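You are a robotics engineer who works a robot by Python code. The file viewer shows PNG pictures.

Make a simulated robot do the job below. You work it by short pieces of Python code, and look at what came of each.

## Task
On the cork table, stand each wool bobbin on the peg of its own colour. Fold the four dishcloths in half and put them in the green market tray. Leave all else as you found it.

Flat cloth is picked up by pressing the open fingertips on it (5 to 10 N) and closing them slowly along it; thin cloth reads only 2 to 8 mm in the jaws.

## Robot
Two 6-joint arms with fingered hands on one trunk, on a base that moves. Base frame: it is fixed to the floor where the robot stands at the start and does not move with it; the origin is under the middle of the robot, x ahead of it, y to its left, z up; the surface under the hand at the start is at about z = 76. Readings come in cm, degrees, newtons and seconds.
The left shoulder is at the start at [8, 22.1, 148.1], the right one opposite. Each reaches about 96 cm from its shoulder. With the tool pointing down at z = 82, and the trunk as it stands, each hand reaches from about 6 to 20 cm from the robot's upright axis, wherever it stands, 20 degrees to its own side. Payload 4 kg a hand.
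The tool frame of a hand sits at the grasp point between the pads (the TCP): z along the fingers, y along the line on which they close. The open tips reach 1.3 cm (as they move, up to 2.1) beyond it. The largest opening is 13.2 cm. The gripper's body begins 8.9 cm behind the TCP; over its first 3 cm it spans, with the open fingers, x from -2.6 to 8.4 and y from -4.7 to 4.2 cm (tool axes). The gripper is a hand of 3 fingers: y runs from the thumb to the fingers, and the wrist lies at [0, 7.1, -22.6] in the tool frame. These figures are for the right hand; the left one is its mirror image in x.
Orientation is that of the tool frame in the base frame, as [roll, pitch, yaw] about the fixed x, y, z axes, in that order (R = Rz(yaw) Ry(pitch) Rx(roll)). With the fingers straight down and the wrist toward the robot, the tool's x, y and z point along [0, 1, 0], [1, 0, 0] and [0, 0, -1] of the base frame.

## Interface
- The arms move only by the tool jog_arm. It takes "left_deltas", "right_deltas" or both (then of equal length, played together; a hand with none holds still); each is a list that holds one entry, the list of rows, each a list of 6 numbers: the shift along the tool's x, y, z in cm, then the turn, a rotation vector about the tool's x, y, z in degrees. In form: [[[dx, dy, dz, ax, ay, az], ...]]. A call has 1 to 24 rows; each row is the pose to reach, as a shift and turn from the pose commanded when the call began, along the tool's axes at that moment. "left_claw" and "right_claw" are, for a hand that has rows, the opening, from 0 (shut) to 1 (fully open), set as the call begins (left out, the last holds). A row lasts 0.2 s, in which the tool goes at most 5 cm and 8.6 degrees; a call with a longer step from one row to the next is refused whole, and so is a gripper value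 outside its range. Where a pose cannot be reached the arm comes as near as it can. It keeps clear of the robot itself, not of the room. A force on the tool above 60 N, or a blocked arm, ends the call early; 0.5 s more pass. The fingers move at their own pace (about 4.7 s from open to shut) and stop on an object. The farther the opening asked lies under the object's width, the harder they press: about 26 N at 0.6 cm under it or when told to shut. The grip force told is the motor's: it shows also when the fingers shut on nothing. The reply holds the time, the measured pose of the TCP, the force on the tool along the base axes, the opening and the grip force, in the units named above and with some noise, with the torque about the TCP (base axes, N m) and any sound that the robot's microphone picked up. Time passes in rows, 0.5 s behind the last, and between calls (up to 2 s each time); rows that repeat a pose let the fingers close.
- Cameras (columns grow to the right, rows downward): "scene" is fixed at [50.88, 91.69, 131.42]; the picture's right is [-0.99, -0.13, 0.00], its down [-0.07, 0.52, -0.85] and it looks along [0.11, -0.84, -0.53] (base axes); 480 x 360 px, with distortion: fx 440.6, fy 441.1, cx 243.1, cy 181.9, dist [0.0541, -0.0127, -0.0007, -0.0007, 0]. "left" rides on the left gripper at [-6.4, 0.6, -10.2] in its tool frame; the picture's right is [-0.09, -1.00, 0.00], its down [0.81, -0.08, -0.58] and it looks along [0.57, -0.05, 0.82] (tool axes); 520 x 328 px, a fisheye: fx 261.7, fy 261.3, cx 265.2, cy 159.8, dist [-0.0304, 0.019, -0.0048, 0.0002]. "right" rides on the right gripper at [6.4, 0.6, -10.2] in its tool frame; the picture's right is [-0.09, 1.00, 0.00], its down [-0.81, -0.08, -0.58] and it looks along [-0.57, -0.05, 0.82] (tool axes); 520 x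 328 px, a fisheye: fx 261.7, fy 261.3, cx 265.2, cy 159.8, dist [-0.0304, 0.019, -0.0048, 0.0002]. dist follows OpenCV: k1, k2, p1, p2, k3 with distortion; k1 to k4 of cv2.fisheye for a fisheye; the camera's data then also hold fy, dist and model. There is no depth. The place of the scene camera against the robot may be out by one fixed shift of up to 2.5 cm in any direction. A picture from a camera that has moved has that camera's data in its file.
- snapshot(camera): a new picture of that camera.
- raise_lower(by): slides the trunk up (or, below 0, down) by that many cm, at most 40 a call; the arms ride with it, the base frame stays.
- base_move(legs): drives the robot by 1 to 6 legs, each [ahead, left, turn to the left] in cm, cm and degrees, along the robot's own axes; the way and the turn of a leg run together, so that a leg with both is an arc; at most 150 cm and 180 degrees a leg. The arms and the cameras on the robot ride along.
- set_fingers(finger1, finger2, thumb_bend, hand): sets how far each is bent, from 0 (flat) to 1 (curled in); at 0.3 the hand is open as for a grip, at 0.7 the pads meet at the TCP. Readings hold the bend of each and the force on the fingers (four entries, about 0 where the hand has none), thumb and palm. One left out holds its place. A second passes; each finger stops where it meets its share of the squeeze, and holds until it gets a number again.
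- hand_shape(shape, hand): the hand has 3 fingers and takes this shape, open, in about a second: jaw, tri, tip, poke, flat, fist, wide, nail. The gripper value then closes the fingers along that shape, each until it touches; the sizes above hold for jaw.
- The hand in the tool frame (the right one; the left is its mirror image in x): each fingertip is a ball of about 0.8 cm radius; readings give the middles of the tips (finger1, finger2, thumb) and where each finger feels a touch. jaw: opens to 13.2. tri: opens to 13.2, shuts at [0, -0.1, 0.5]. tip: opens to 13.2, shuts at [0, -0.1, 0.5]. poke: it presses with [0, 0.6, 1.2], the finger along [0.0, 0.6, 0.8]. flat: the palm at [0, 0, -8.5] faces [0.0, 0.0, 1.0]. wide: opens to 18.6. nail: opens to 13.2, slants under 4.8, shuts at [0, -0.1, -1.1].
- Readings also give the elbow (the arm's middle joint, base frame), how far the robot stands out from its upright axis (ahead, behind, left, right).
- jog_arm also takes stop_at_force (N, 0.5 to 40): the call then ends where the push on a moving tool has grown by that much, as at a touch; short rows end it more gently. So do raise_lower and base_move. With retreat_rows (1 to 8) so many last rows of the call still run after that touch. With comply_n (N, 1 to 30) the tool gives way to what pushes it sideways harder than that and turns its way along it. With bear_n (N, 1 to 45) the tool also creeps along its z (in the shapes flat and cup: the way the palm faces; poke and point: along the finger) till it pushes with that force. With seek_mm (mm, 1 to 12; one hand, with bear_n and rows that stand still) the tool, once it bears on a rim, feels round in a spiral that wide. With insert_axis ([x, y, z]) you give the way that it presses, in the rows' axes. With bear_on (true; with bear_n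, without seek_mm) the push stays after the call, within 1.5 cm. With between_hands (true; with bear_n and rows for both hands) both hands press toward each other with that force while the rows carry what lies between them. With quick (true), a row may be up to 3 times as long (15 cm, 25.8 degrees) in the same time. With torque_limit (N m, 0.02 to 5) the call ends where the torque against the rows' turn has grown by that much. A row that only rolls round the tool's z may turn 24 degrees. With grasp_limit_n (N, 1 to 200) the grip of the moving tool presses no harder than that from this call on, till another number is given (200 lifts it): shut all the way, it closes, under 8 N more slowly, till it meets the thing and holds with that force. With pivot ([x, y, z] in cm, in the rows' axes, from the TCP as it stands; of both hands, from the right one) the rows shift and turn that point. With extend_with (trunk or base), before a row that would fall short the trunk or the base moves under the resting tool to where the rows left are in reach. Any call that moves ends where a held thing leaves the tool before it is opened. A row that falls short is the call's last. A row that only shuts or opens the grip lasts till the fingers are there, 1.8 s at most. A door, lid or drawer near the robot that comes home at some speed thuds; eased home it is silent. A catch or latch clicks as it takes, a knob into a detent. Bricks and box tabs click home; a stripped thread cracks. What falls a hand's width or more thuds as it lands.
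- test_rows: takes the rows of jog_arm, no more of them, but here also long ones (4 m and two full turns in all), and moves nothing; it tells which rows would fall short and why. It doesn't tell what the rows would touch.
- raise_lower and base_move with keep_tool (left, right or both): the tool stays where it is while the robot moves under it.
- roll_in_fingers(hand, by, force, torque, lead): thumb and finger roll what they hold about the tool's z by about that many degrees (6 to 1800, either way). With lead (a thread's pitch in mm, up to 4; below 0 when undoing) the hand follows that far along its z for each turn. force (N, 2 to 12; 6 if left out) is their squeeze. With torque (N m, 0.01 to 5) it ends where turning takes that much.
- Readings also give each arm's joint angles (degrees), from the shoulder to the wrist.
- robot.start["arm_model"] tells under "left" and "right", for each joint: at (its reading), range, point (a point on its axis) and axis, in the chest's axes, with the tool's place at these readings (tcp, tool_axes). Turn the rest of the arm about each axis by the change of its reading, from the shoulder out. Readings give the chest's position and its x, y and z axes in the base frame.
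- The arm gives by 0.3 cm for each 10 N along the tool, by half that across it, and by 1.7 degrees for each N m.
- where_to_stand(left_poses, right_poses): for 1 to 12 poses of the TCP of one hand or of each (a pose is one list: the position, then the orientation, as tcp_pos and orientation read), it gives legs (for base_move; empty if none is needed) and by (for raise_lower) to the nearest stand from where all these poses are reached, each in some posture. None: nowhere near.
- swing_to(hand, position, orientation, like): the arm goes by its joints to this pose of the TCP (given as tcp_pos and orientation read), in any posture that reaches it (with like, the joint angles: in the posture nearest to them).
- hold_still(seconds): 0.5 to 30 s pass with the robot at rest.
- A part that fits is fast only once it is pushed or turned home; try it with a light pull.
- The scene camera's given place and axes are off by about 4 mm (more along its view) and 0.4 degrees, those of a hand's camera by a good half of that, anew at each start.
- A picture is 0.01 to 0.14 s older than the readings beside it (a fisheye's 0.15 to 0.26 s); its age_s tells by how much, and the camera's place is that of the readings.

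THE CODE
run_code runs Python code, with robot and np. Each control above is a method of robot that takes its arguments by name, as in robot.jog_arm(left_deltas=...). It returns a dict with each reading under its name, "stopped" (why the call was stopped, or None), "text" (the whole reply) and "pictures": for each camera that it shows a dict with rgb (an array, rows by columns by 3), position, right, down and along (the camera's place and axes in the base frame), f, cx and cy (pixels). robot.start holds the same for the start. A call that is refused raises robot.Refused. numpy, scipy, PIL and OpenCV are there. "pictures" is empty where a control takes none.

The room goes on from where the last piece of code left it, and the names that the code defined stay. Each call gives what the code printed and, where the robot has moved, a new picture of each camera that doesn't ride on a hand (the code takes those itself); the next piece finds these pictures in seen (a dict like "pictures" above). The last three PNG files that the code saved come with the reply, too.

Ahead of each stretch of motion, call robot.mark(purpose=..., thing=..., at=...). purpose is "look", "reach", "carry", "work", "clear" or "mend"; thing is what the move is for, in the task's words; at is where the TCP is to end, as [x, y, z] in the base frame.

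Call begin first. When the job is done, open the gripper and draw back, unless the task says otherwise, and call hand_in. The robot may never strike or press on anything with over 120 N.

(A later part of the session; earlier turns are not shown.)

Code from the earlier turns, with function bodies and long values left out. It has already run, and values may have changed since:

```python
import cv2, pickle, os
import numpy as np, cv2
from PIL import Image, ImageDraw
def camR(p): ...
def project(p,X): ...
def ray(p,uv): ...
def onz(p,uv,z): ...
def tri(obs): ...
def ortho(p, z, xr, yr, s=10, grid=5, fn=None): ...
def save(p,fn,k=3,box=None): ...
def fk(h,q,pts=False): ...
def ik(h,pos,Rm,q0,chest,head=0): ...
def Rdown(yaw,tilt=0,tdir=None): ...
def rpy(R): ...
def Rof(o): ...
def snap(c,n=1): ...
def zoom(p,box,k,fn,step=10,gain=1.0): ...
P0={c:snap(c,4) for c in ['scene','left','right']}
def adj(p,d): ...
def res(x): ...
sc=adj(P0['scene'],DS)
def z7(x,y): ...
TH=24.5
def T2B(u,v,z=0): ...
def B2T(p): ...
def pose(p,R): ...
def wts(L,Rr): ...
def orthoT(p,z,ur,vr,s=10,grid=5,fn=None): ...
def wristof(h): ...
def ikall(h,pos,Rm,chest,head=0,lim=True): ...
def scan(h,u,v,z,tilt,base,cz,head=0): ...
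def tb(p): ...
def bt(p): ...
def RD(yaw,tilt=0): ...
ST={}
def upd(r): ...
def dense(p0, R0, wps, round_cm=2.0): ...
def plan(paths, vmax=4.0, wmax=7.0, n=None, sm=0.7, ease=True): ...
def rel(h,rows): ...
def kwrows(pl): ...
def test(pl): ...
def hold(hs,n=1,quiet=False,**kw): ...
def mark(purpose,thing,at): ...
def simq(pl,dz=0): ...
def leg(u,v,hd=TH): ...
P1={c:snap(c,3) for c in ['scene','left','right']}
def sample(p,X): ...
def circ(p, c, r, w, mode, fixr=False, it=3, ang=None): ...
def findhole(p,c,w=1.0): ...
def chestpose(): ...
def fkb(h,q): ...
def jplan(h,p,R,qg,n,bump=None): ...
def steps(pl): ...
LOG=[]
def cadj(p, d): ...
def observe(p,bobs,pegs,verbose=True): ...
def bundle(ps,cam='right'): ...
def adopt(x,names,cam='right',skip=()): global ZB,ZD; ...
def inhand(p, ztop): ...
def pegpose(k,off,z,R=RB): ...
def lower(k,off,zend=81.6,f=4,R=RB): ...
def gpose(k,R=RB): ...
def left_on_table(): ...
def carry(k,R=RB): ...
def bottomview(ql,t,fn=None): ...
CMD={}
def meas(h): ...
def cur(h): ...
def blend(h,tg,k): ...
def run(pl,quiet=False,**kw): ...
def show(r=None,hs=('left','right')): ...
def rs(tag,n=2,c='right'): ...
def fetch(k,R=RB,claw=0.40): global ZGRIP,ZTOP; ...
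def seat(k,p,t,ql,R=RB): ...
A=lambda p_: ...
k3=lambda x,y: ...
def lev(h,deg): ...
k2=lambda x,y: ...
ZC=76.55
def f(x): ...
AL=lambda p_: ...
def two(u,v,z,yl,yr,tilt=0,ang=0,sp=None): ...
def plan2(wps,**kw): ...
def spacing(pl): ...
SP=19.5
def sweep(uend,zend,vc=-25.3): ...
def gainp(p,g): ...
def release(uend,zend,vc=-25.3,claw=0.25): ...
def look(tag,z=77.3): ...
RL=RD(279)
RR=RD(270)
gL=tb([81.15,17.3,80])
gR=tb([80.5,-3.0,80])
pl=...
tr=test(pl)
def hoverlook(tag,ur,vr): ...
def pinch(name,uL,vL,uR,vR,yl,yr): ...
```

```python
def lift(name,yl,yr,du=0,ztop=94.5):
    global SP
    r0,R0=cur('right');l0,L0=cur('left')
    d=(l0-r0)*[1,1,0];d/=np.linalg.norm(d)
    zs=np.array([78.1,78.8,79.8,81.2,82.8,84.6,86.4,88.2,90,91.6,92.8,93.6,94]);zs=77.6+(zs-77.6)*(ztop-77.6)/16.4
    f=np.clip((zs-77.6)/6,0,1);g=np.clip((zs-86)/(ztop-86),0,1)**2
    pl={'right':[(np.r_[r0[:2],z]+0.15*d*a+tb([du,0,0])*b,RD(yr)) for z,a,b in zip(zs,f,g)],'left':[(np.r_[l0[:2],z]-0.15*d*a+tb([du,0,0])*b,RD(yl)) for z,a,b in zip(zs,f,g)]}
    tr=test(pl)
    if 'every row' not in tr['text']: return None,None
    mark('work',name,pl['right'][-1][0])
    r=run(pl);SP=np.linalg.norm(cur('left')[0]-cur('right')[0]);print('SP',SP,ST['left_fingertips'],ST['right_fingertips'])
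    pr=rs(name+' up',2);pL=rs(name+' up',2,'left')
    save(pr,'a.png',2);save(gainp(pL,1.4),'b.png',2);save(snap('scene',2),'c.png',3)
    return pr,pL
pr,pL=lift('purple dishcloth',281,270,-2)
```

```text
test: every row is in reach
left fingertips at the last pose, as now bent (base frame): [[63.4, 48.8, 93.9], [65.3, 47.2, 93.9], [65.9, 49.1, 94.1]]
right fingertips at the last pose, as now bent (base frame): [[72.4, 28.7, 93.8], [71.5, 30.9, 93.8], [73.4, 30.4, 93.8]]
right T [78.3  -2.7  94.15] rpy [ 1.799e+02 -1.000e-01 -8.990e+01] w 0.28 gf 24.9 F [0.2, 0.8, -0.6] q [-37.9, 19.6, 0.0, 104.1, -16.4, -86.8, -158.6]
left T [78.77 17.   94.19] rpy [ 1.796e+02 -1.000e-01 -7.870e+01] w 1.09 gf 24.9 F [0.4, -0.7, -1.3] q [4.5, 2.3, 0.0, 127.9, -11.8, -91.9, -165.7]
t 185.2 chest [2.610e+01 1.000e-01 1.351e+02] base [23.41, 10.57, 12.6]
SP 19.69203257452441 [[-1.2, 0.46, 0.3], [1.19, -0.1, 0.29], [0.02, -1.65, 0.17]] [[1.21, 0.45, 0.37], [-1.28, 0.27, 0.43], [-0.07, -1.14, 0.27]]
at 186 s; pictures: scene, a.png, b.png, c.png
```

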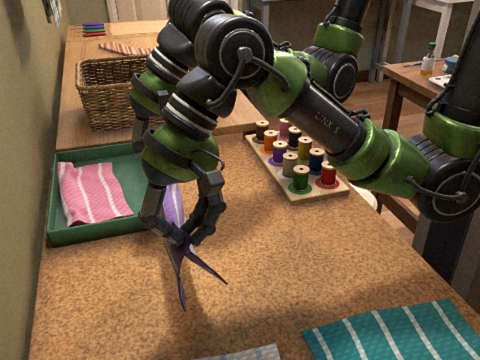

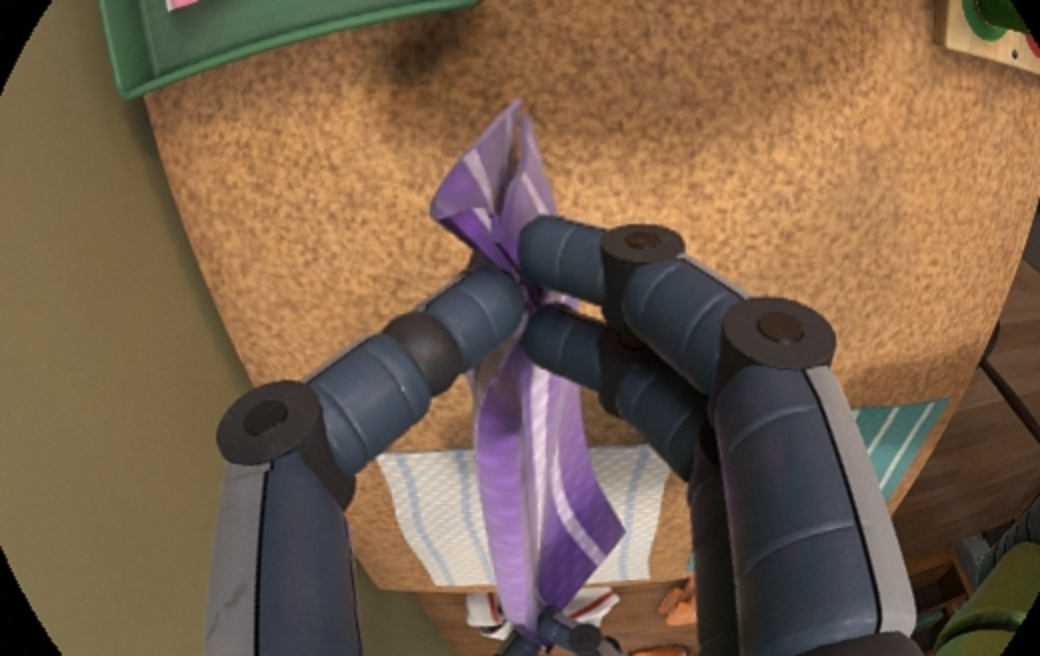

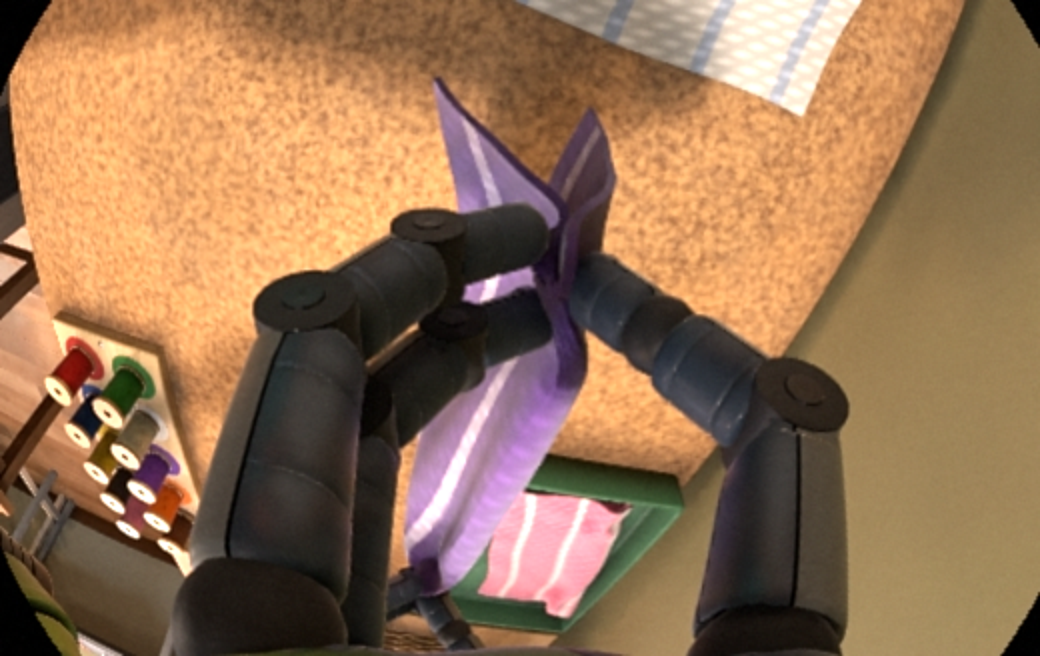

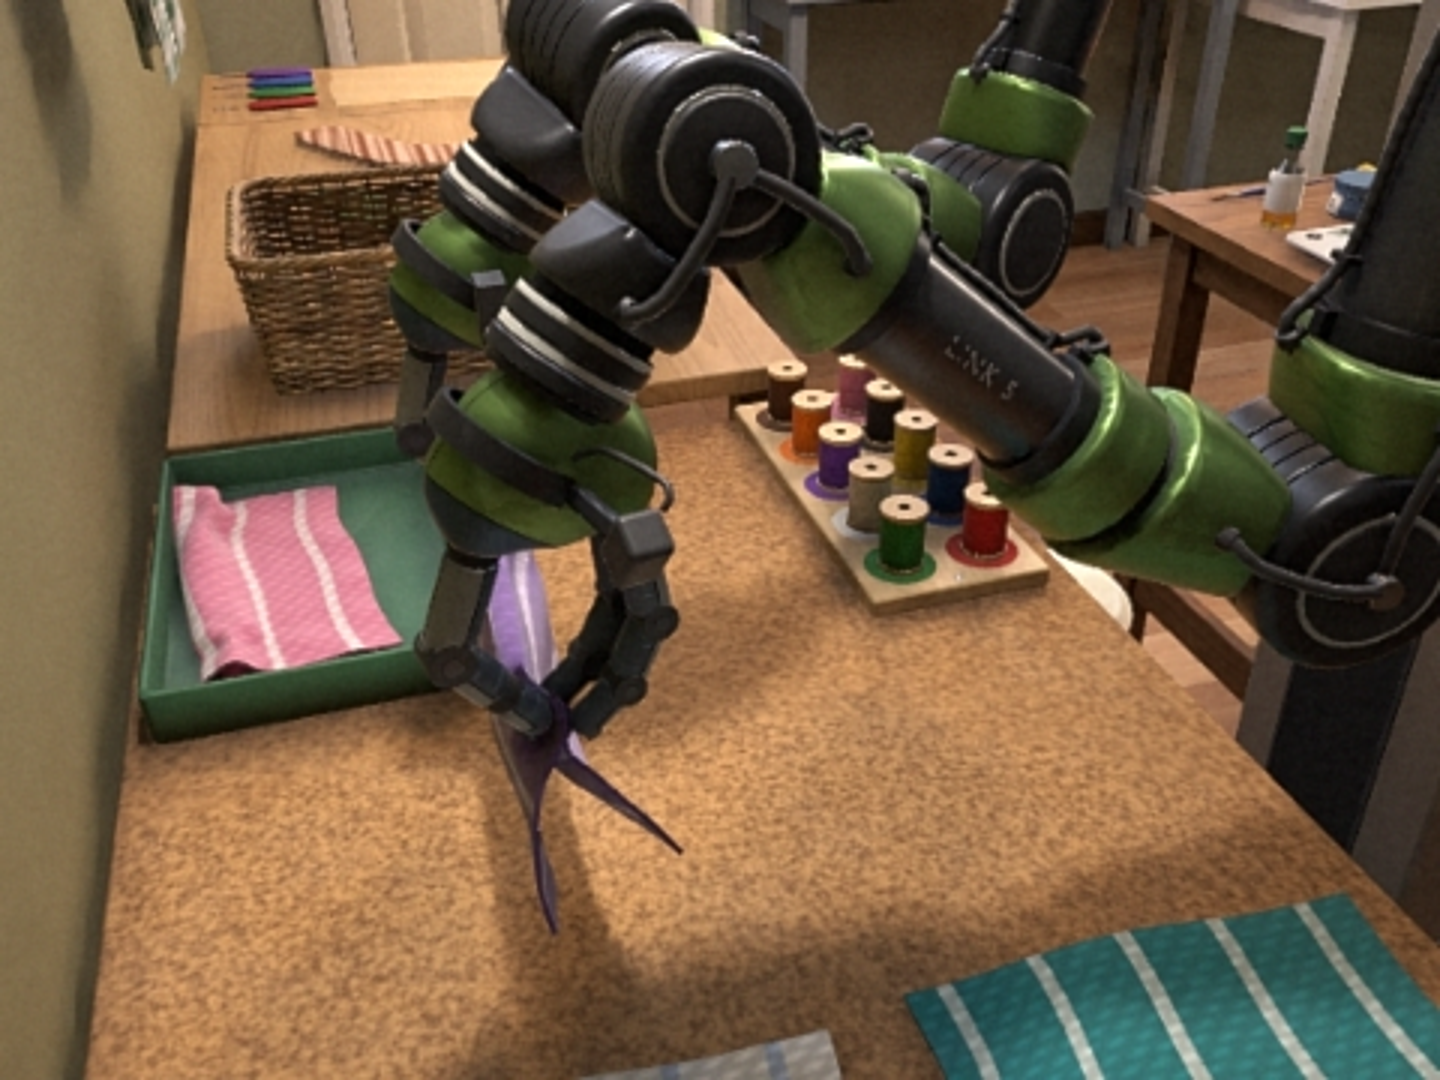

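```python
for nm,a,b in [('far left',k3(555,935),k2(591,107)),('near left',k3(682,853),k2(436,76))]:
    X,e=tri([(sc,a),(AL(pL),b)]);print(nm,np.round(bt(X),1),e)
SP=19.45
pl=plan2([two(74.5,-10,93.5,274,252,0),two(74.8,-20,90.5,270,244,2),two(75.5,-25.3,89.0,268,241,3)],vmax=2.8,sm=0.6)
print(spacing(pl));tr=test(pl)
if 'every row' in tr['text']:
    mark('carry','purple dishcloth',tb([94,-35,80.3]))
    r=run(pl)
    pr=rs('purple at rim',2);pL=rs('purple at rim',2,'left')
    save(pr,'a.png',2);save(gainp(pL,1.4),'b.png',2);save(snap('scene',2),'c.png',4,(30,60,290,290))
```

```text
far left [80.7 19.6 82.8] [array([1.24, 0.22]), array([1.59, 1.28])]
near left [74.5 19.8 86.5] [array([ 1.42, -0.29]), array([2.61, 0.93])]
[19.67 19.63 19.6  19.56 19.52 19.49 19.46 19.45 19.45 19.45 19.45 19.45
 19.45 19.45]
test: every row is in reach
left fingertips at the last pose, as now bent (base frame): [[74.4, 18.2, 88.3], [75.8, 16.2, 88.3], [76.8, 17.9, 88.6]]
right fingertips at the last pose, as now bent (base frame): [[82.7, -1.7, 88.3], [83.1, 0.7, 88.4], [84.4, -0.7, 88.5]]
left T [ 75.62 -15.68  88.65] rpy [-1.774e+02  1.000e-01 -9.180e+01] w 1.07 gf 25.4 F [0.7, -1.6, -1.1] q [-38.6, 14.9, 0.0, 100.4, -30.8, -84.8, -137.0]
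right T [ 75.49 -35.15  88.82] rpy [-177.8    1.5 -118.8] w 0.24 gf 24.5 F [-1.1, 2.0, -0.1] q [0.4, 6.5, 0.0, 111.9, -10.2, -77.3, -164.3]
t 189.4 chest [ 2.600e+01 -1.000e-01  1.351e+02] base [23.4, 10.57, 12.6]
at 190 s; pictures: scene, a.png, b.png, c.png
```

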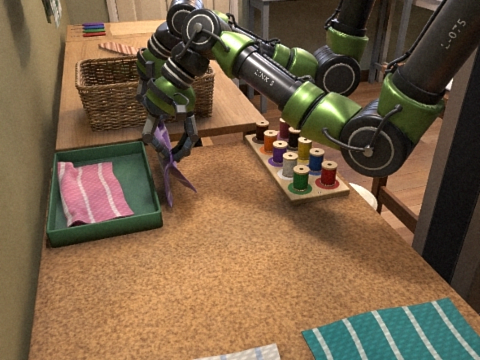

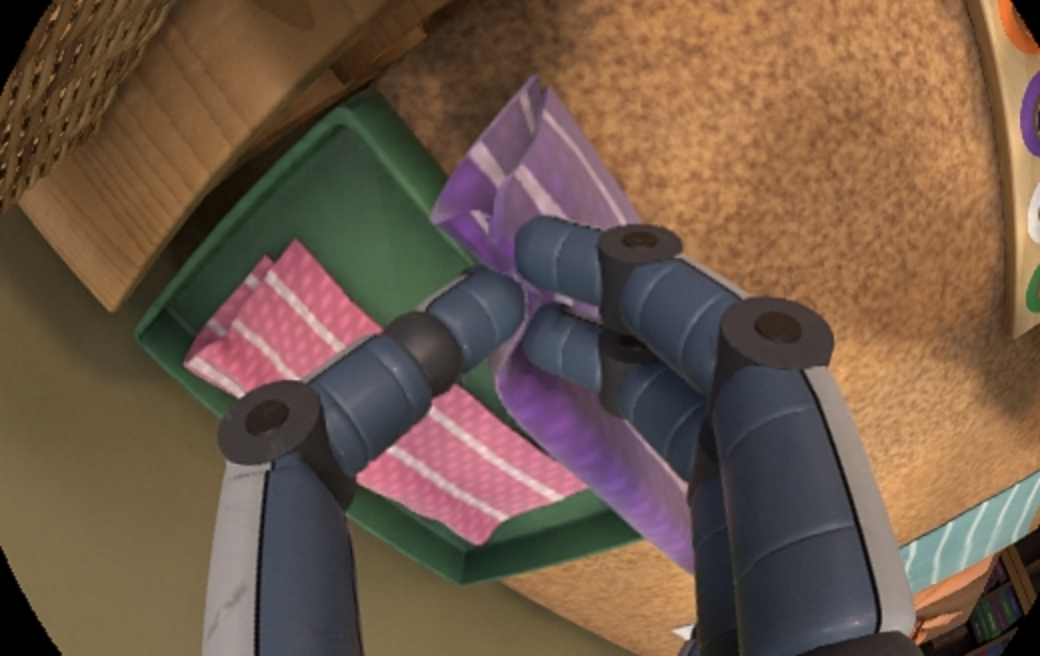

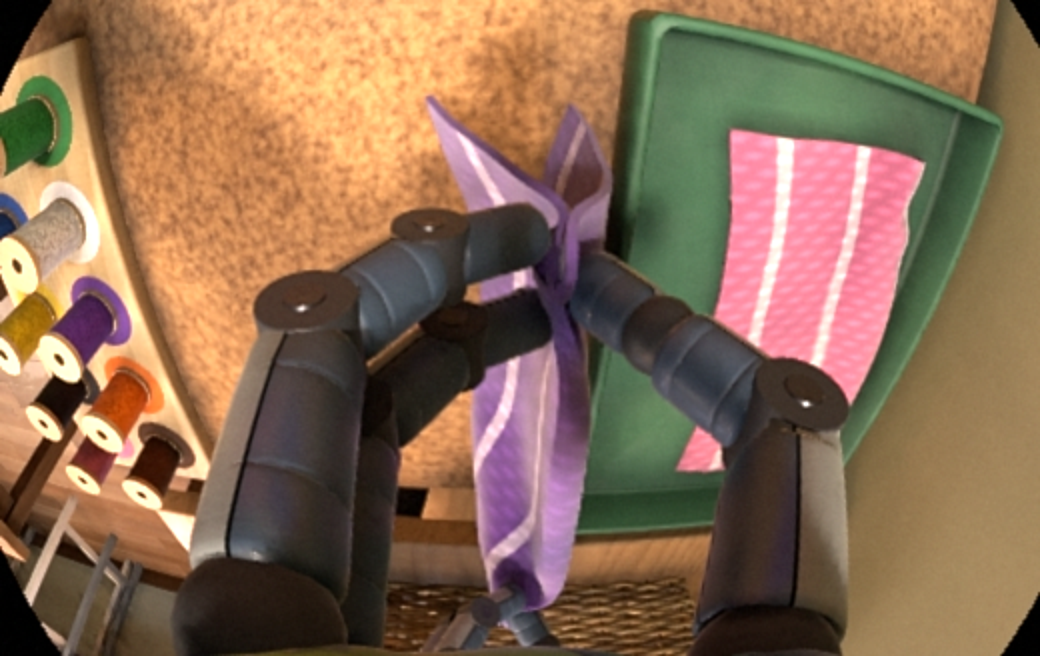

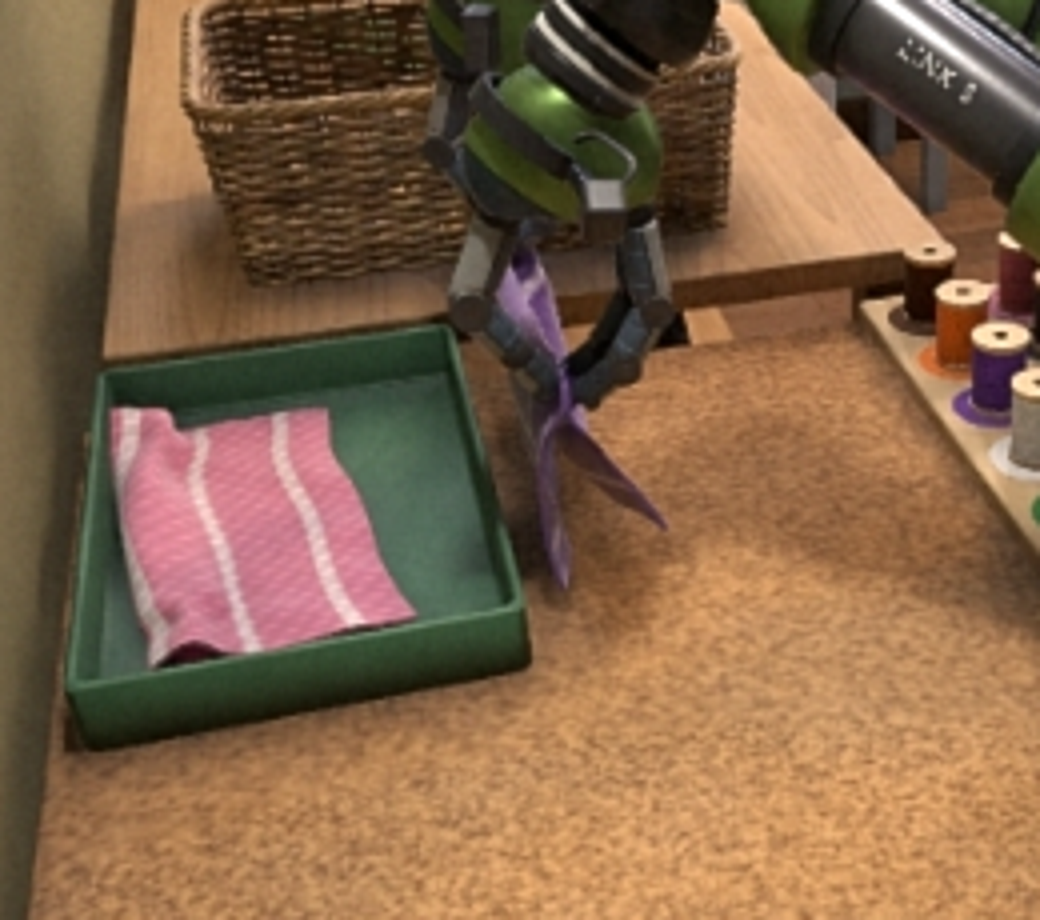

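```python
def sweep(uend,zend,vc=-25.3,yr=(243,245,247,249)):
    return plan2([two(83,vc,86.8,268,yr[0],5),two(87,vc,84.4,268,yr[1],6),two(uend-3.5,vc,zend+1.8,268,yr[2],6),two(uend,vc,zend,268,yr[3],6)],vmax=1.5,sm=0.8)
pl=sweep(93.6,80.2);tr=test(pl)
def laidlook(tag,z):
    pr=rs(tag,2);pL=rs(tag,2,'left')
    Image.fromarray(np.hstack([np.array(Image.fromarray(gainp(pr,1.2)['rgb']).resize((936,590),Image.BICUBIC)),np.array(Image.fromarray(gainp(pL,1.5)['rgb']).resize((936,590),Image.BICUBIC))])).save('a.png')
    save(snap('scene',3),'b.png',6,(30,120,190,260))
    Image.fromarray(np.hstack([np.array(orthoT(A(gainp(pr,1.2)),z,(78,104),(-44,-8),s=20,grid=2)),np.array(orthoT(AL(gainp(pL,1.5)),z,(78,104),(-44,-8),s=20,grid=2))])).save('c.png')
    return pr,pL
if 'every row' in tr['text']:
    r=run(pl); pr,pL=laidlook('purple laid',77.5)
```

```text
test: every row is in reach
left fingertips at the last pose, as now bent (base frame): [[90.8, 25.7, 79.4], [92.2, 23.7, 79.5], [93.2, 25.4, 79.8]]
right fingertips at the last pose, as now bent (base frame): [[99.4, 5.7, 79.5], [99.3, 8.1, 79.5], [100.8, 7.0, 79.7]]
left T [ 93.8  -15.48  79.75] rpy [-174.4    0.5  -91.7] w 1.06 gf 25.8 F [0.5, -2.0, -0.3] q [-25.5, 33.5, 0.0, 55.8, -31.4, -54.0, -133.9]
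right T [ 93.64 -35.08  79.94] rpy [-174.8    2.3 -111.1] w 0.24 gf 24.4 F [-1.4, 0.6, 0.1] q [-2.4, 29.9, 0.0, 62.3, -8.9, -47.5, -164.2]
t 194.5 chest [ 2.620e+01 -1.000e-01  1.351e+02] base [23.41, 10.57, 12.6]
at 195 s; pictures: scene, a.png, b.png, c.png
```

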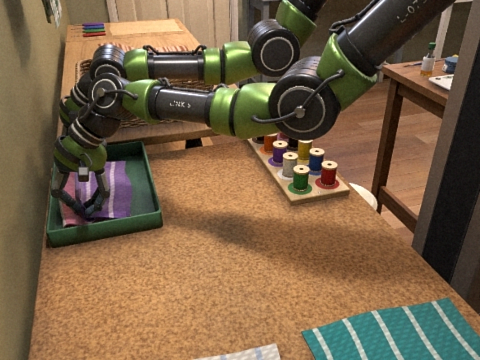

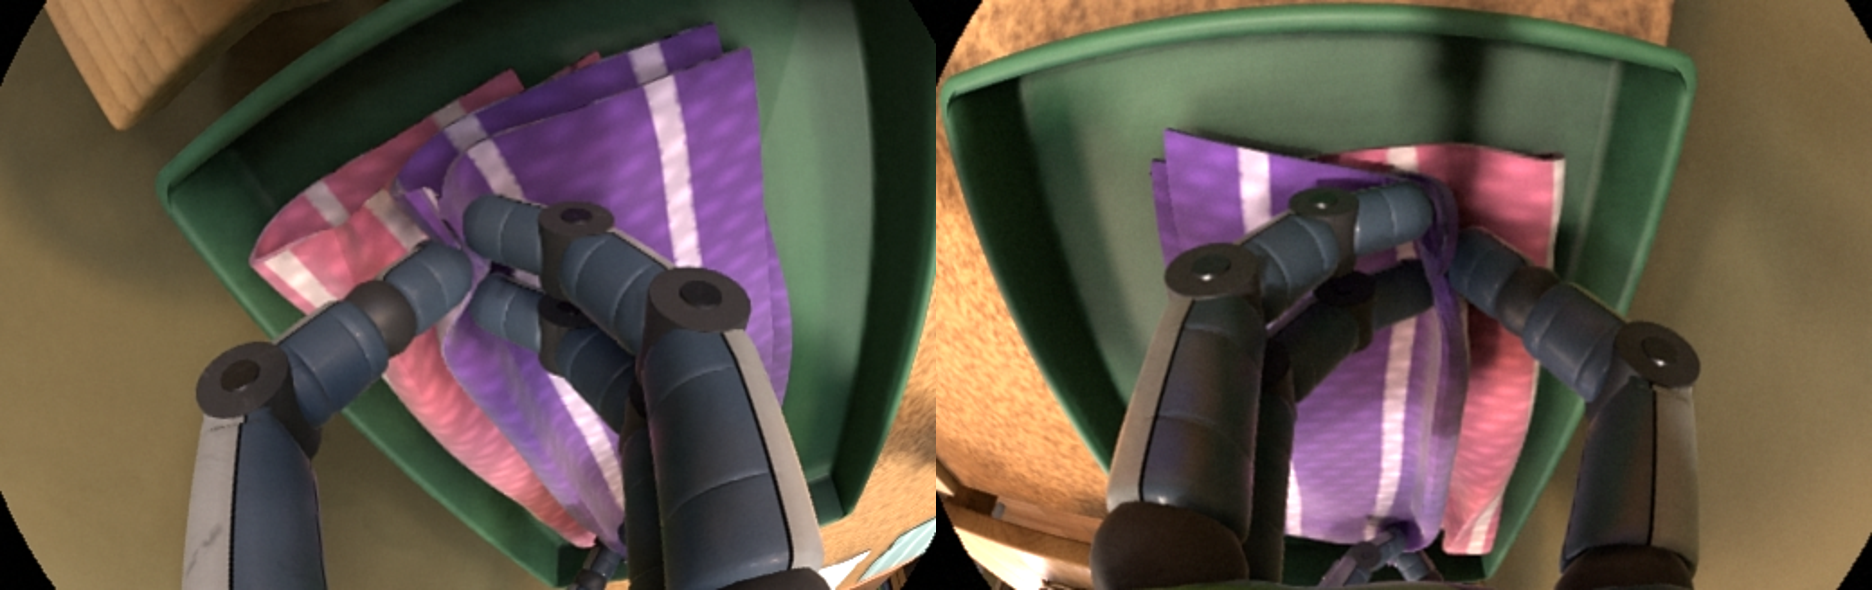

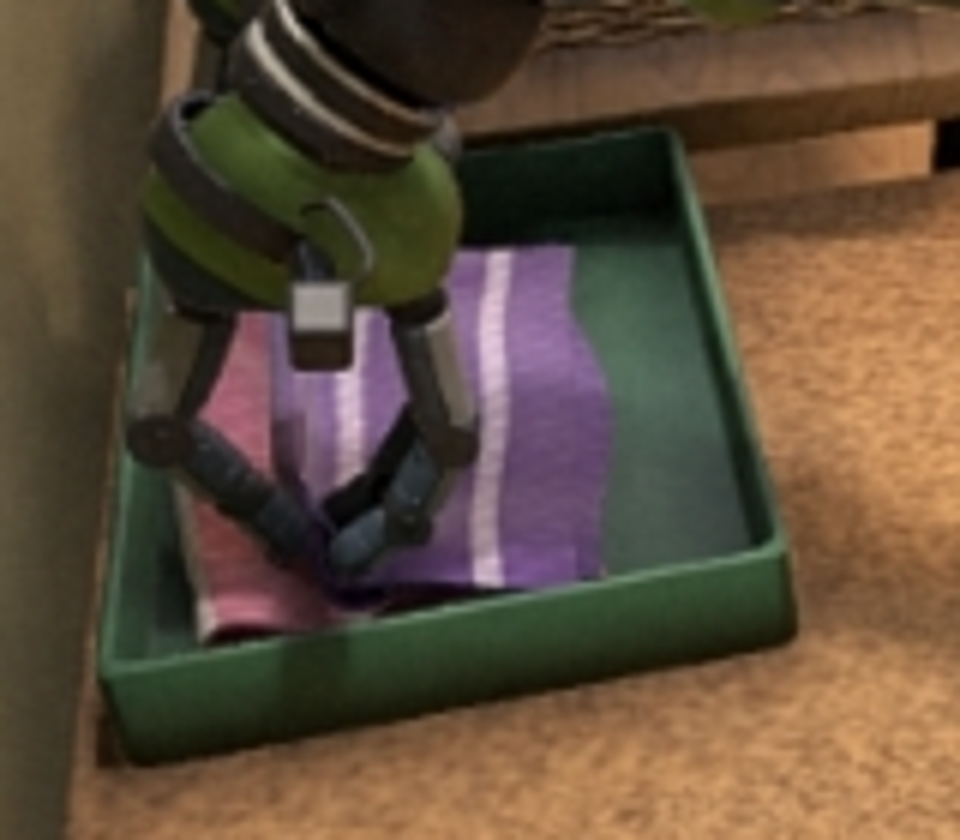

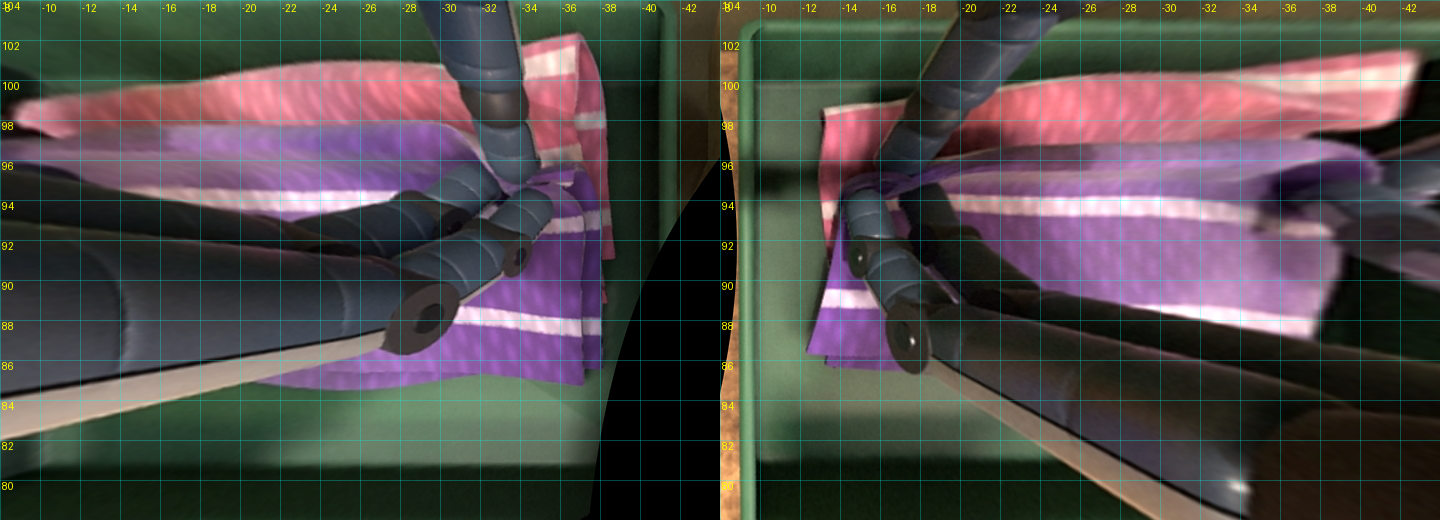

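```python
def release(uend,zend,vc=-25.3,claw=0.25,yl=268,yr=249,tl=6):
    a=cur('left');b=cur('right')
    w1=two(uend+0.2,vc,zend+3.5,yl,yr,tl);w2=two(uend-5,vc+2,89,270,250,2)
    pl=plan2([w1,w2],vmax=2.2,sm=0.5)
    pl['left']=[a]*5+pl['left'];pl['right']=[b]*5+pl['right']
    tr=test(pl)
    mark('clear','dishcloth',pl['right'][-1][0])
    return run(pl,left_claw=claw,right_claw=claw)
r=release(93.6,80.2)
pr,pL=laidlook('purple released',77.9)
op=[p_ for p_ in LOG if p_['tag']=='over pink'][0];pu=[p_ for p_ in LOG if p_['tag']=='pink up']
orthoT(A(gainp(op,1.6)),20,(-40,70),(-70,50),s=6,grid=10,fn='f1.tmp.png');orthoT(gainp(P1['left'],1.6),0,(-40,100),(20,200),s=5,grid=10,fn='f2.tmp.png');orthoT(A(gainp(pu[0],1.6)),0,(-60,80),(-10,170),s=5,grid=10,fn='f3.tmp.png')
laidlook('purple released',77.9);
```

```text
test: every row is in reach
left fingertips at the last pose, as now bent (base frame): [[85.4, 25.4, 88.3], [86.9, 23.5, 88.3], [87.8, 25.2, 88.5]]
right fingertips at the last pose, as now bent (base frame): [[94.1, 5.4, 88.3], [93.9, 7.8, 88.3], [95.5, 6.8, 88.5]]
left T [ 88.79 -13.44  88.56] rpy [-178.3    0.3  -90. ] w 3.21 gf 0.1 F [0.1, 0.3, -1.0] q [-26.2, 27.3, 0.0, 81.7, -25.4, -75.4, -143.0]
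right T [ 88.61 -33.11  88.74] rpy [-178.2    0.7 -110.3] w 3.34 gf 0.1 F [0.3, 0.1, -0.8] q [-3.9, 24.6, 0.0, 86.3, -8.2, -69.7, -167.6]
t 198.0 chest [ 2.620e+01 -1.000e-01  1.351e+02] base [23.41, 10.57, 12.6]
at 198 s; pictures: scene, a.png, b.png, c.png
```

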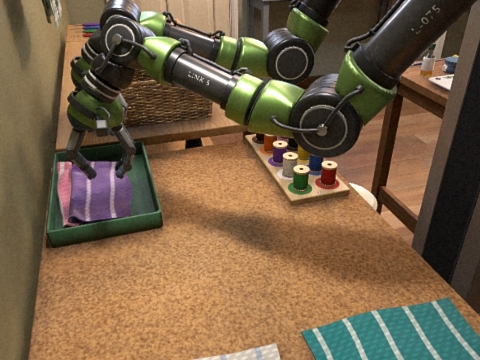

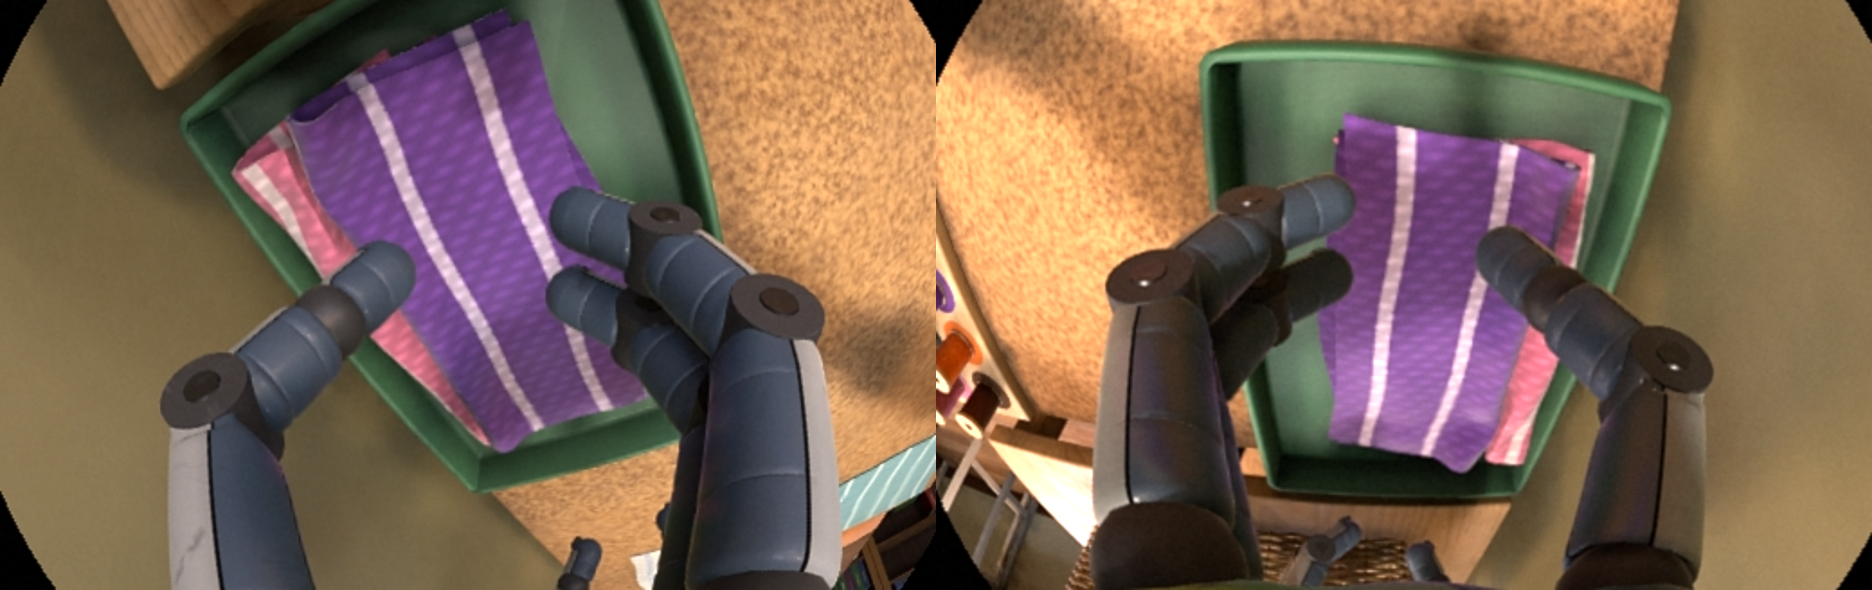

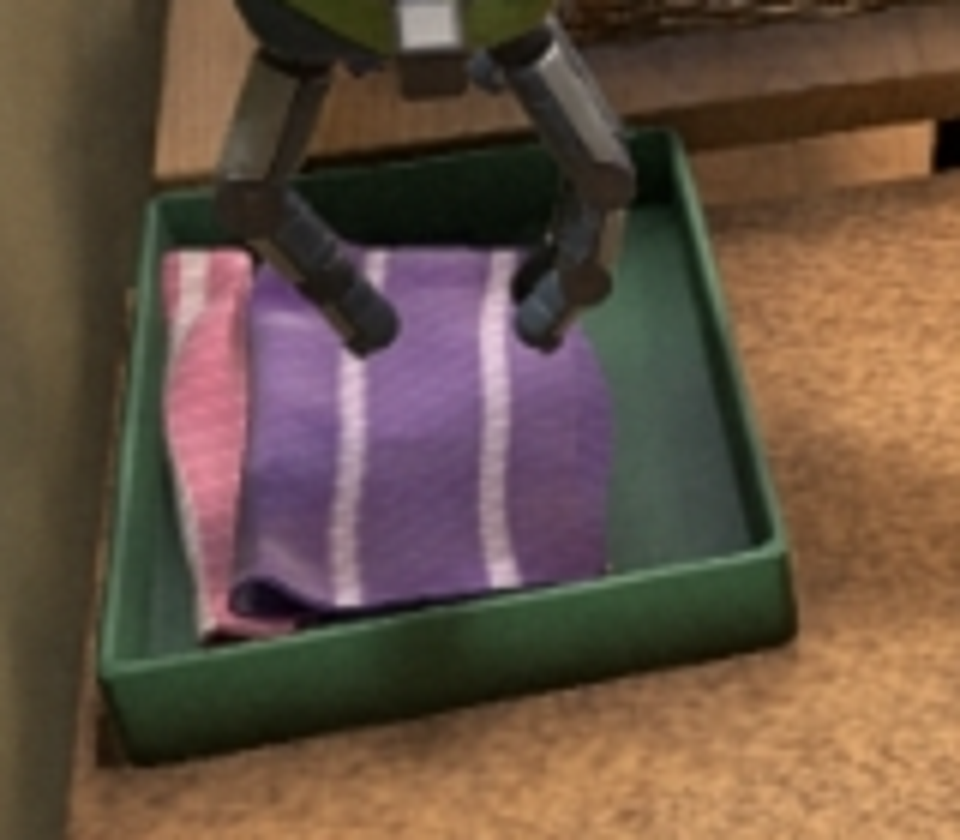

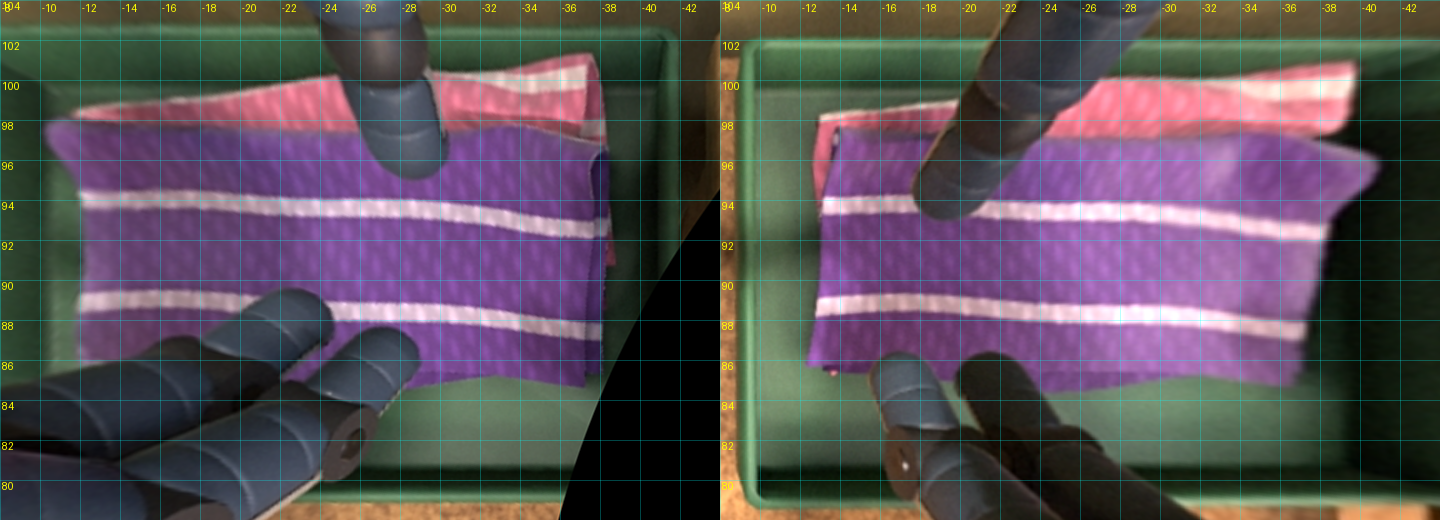

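View /workdir/runs/start0/f1.tmp.png

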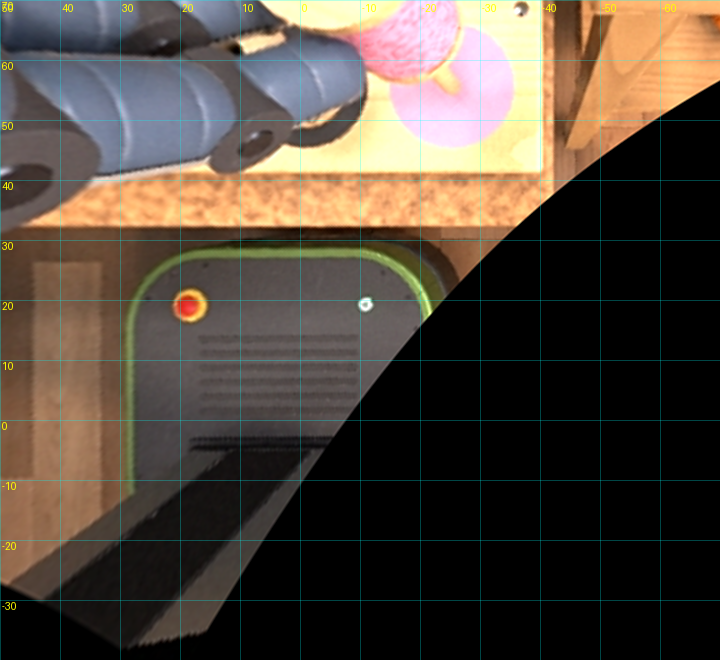

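View /workdir/runs/start0/f3.tmp.png

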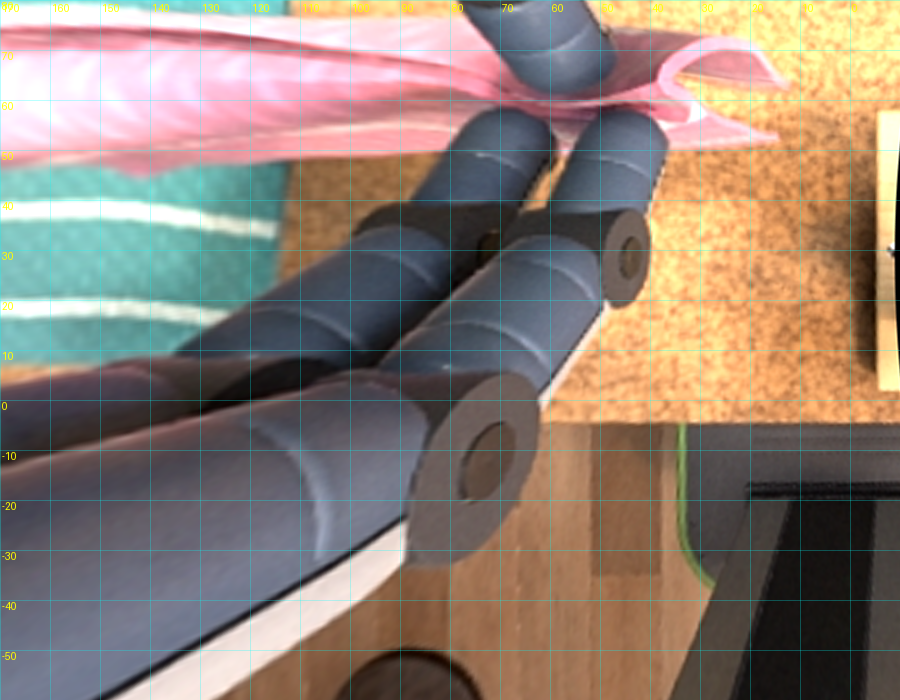

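```python
for z in [55,62,70]: print(z,[np.round(bt(onz(AL(P1['left']),k3(*uv),z)),1) for uv in [(1150,740),(985,975)]])
def legs(*st):
    keep=ST['robot x, y, heading'];out=[]
    for u,v,hd in st:
        out.append(leg(u,v,TH+hd));ST['robot x, y, heading']=list(tb([u,v,0])[:2])+[TH+hd]
    ST['robot x, y, heading']=keep;return out
L_=legs((11,10,-4),(9.5,26,4));print(L_)
u_low=min(bt(onz(AL(P1['left']),k3(*uv),55))[0] for uv in [(1150,740),(985,975)]);print(u_low)
```

```text
55 [array([23.7, 84.5, 55. ]), array([ 19.5, 160.7,  55. ])]
62 [array([30.7, 74.7, 62. ]), array([ 27.2, 138.7,  62. ])]
70 [array([38.8, 63.6, 70. ]), array([ 36. , 113.6,  70. ])]
[[-15.952486203432791, 7.967882712197898, 7.9], [-1.5012191628806264, 16.01300440405995, 8.0]]
19.51810927225369
at 198 s; pictures: none, as the robot has not moved
```

```python
rows=[]
for z in [62,72]:
    rows.append(np.hstack([np.array(orthoT(q_,z,(15,105),(40,120),s=5,grid=10)) for q_ in [AL(gainp(P1['left'],1.3)),A(gainp(LOG[1],1.3)),A(gainp(pu[0],1.3)),AL(gainp(P0['left'],1.3))]]))
Image.fromarray(np.vstack(rows)).save('a.png')
```

```text
at 198 s; pictures: a.png
```

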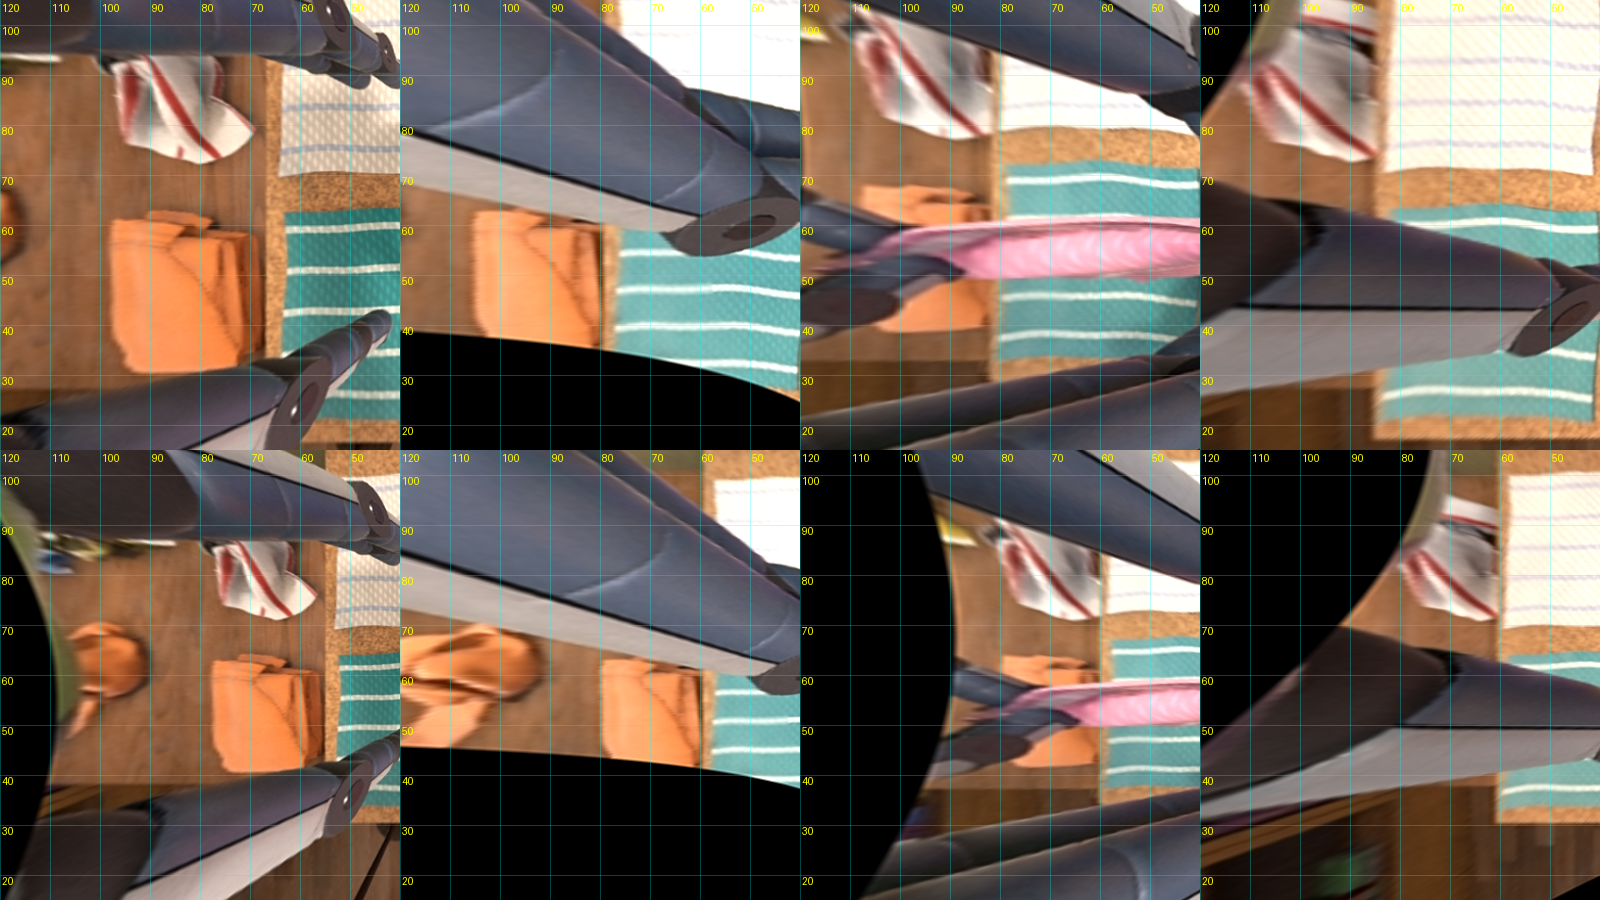

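```python
gL=tb([80.7,45.5,80]);gR=tb([80.25,25.4,80])
mark('reach','white dishcloth',gR-[0,0,2.3])
r=upd(robot.base_move(legs=L_));CMD.clear();show(r)
if not r['stopped']:
    pl=plan({'left':[(gL+tb([-0.8,-2,3.5]),RD(280)),(gL,RD(279))],'right':[(gR+tb([-0.8,-2,3.5]),RD(269)),(gR,RD(270))]},vmax=3.0,sm=0.45)
    steps(pl);tr=test(pl)
    if 'every row' in tr['text']:
        r=run(pl,left_claw=0.38,right_claw=0.38)
        pr,pL=hoverlook('white hover',(66,98),(18,52))
```

```text
left T [73.86 30.44 88.59] rpy [-1.784e+02  1.000e-01 -7.430e+01] w 3.21 gf 0.0 F [0.0, -0.3, -0.3] q [-26.2, 27.3, 0.0, 81.9, -25.2, -75.5, -143.0]
right T [79.05 11.49 88.79] rpy [-178.2    0.6  -94.6] w 3.34 gf 0.0 F [0.1, -0.3, -0.2] q [-3.9, 24.7, 0.0, 86.2, -8.2, -69.7, -167.6]
t 201.0 chest [ 10.   26.4 135.1] base [-2.32, 28.11, 28.3]
left max step 2.96 1.15
right max step 2.57 0.79
test: every row is in reach
left fingertips at the last pose, as now bent (base frame): [[52.0, 74.4, 79.5], [53.3, 72.4, 79.5], [56.8, 76.2, 79.6]]
right fingertips at the last pose, as now bent (base frame): [[60.7, 54.2, 79.5], [59.8, 56.4, 79.5], [64.9, 57.4, 79.6]]
left T [80.69 45.43 79.98] rpy [179.9   0.  -80.9] w 4.97 gf 0.0 F [-0.2, -0.1, -0.1] q [-8.3, 32.1, 0.0, 60.0, -11.0, -53.3, -162.8]
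right T [80.3  25.31 80.  ] rpy [179.9  -0.2 -90. ] w 5.0 gf 0.0 F [0.3, -0.1, 0.1] q [-17.1, 32.6, 0.0, 59.1, -16.4, -54.8, -154.1]
t 203.1 chest [ 10.   26.3 135.1] base [-2.31, 28.09, 28.2]
at 203 s; pictures: scene, c.png
```

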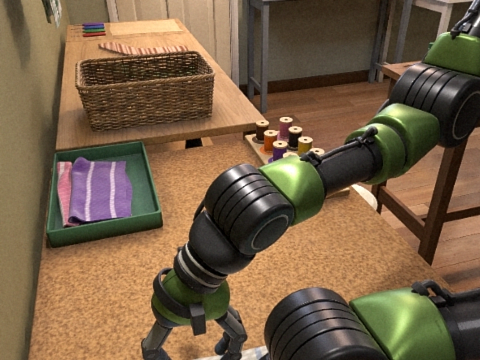

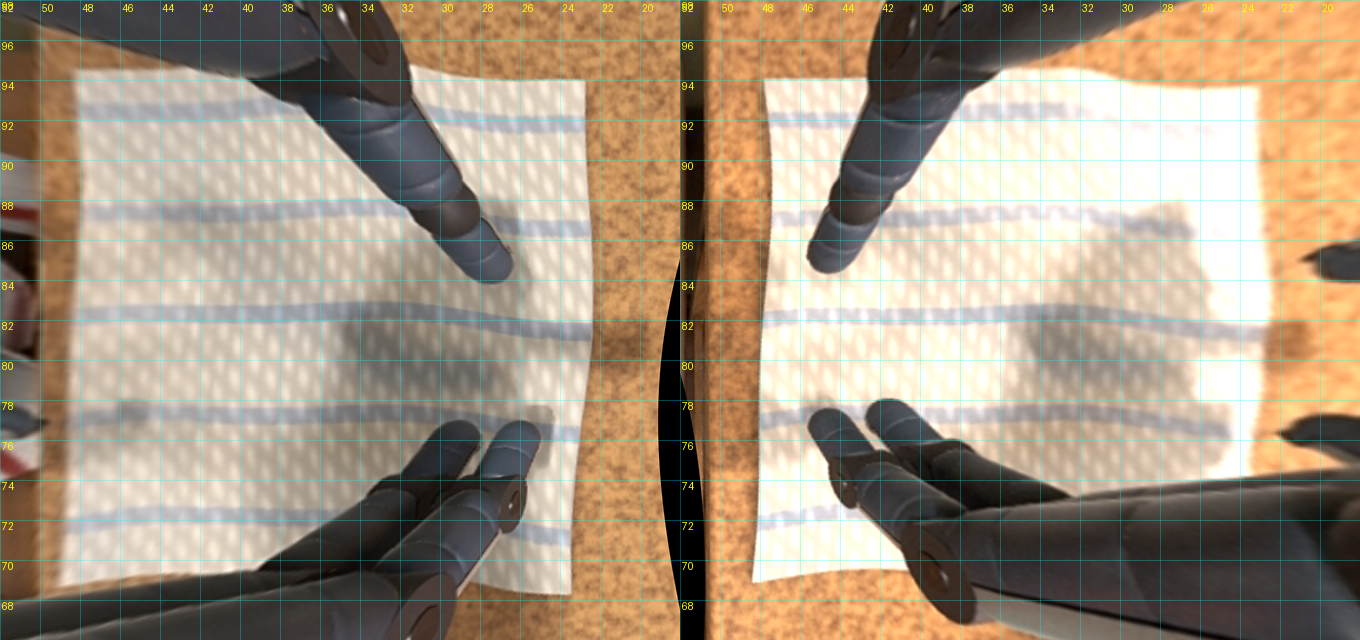

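```python
ok=pinch('white dishcloth',80.8,45.35,80.3,25.2,279,270)
```

```text
right T [80.3  25.13 77.6 ] rpy [ 1.796e+02  1.000e-01 -9.000e+01] w 5.02 gf 0.0 F [-0.2, -1.4, 7.6] q [-16.8, 33.8, 0.0, 53.0, -16.9, -50.2, -152.8]
left T [80.83 45.24 77.58] rpy [179.6   0.2 -80.8] w 5.05 gf 0.0 F [-1.3, -0.7, 6.7] q [-8.5, 33.8, 0.0, 53.0, -12.1, -48.5, -161.3]
t 205.1 chest [  9.8  26.3 135.1] base [-2.32, 28.09, 28.2]
left T [80.78 45.19 77.57] rpy [ 1.795e+02  1.000e-01 -8.080e+01] w 0.65 gf 24.1 F [-1.5, -3.7, 7.8] q [-8.5, 33.9, 0.0, 52.7, -11.9, -48.6, -161.3]
right T [80.27 25.28 77.58] rpy [179.5   0.2 -90. ] w 0.39 gf 24.5 F [-3.3, 0.8, 6.8] q [-16.9, 33.9, 0.0, 52.7, -16.8, -50.1, -152.8]
t 210.2 chest [  9.7  26.3 135.1] base [-2.32, 28.09, 28.2]
at 210 s; pictures: scene, a.png
```

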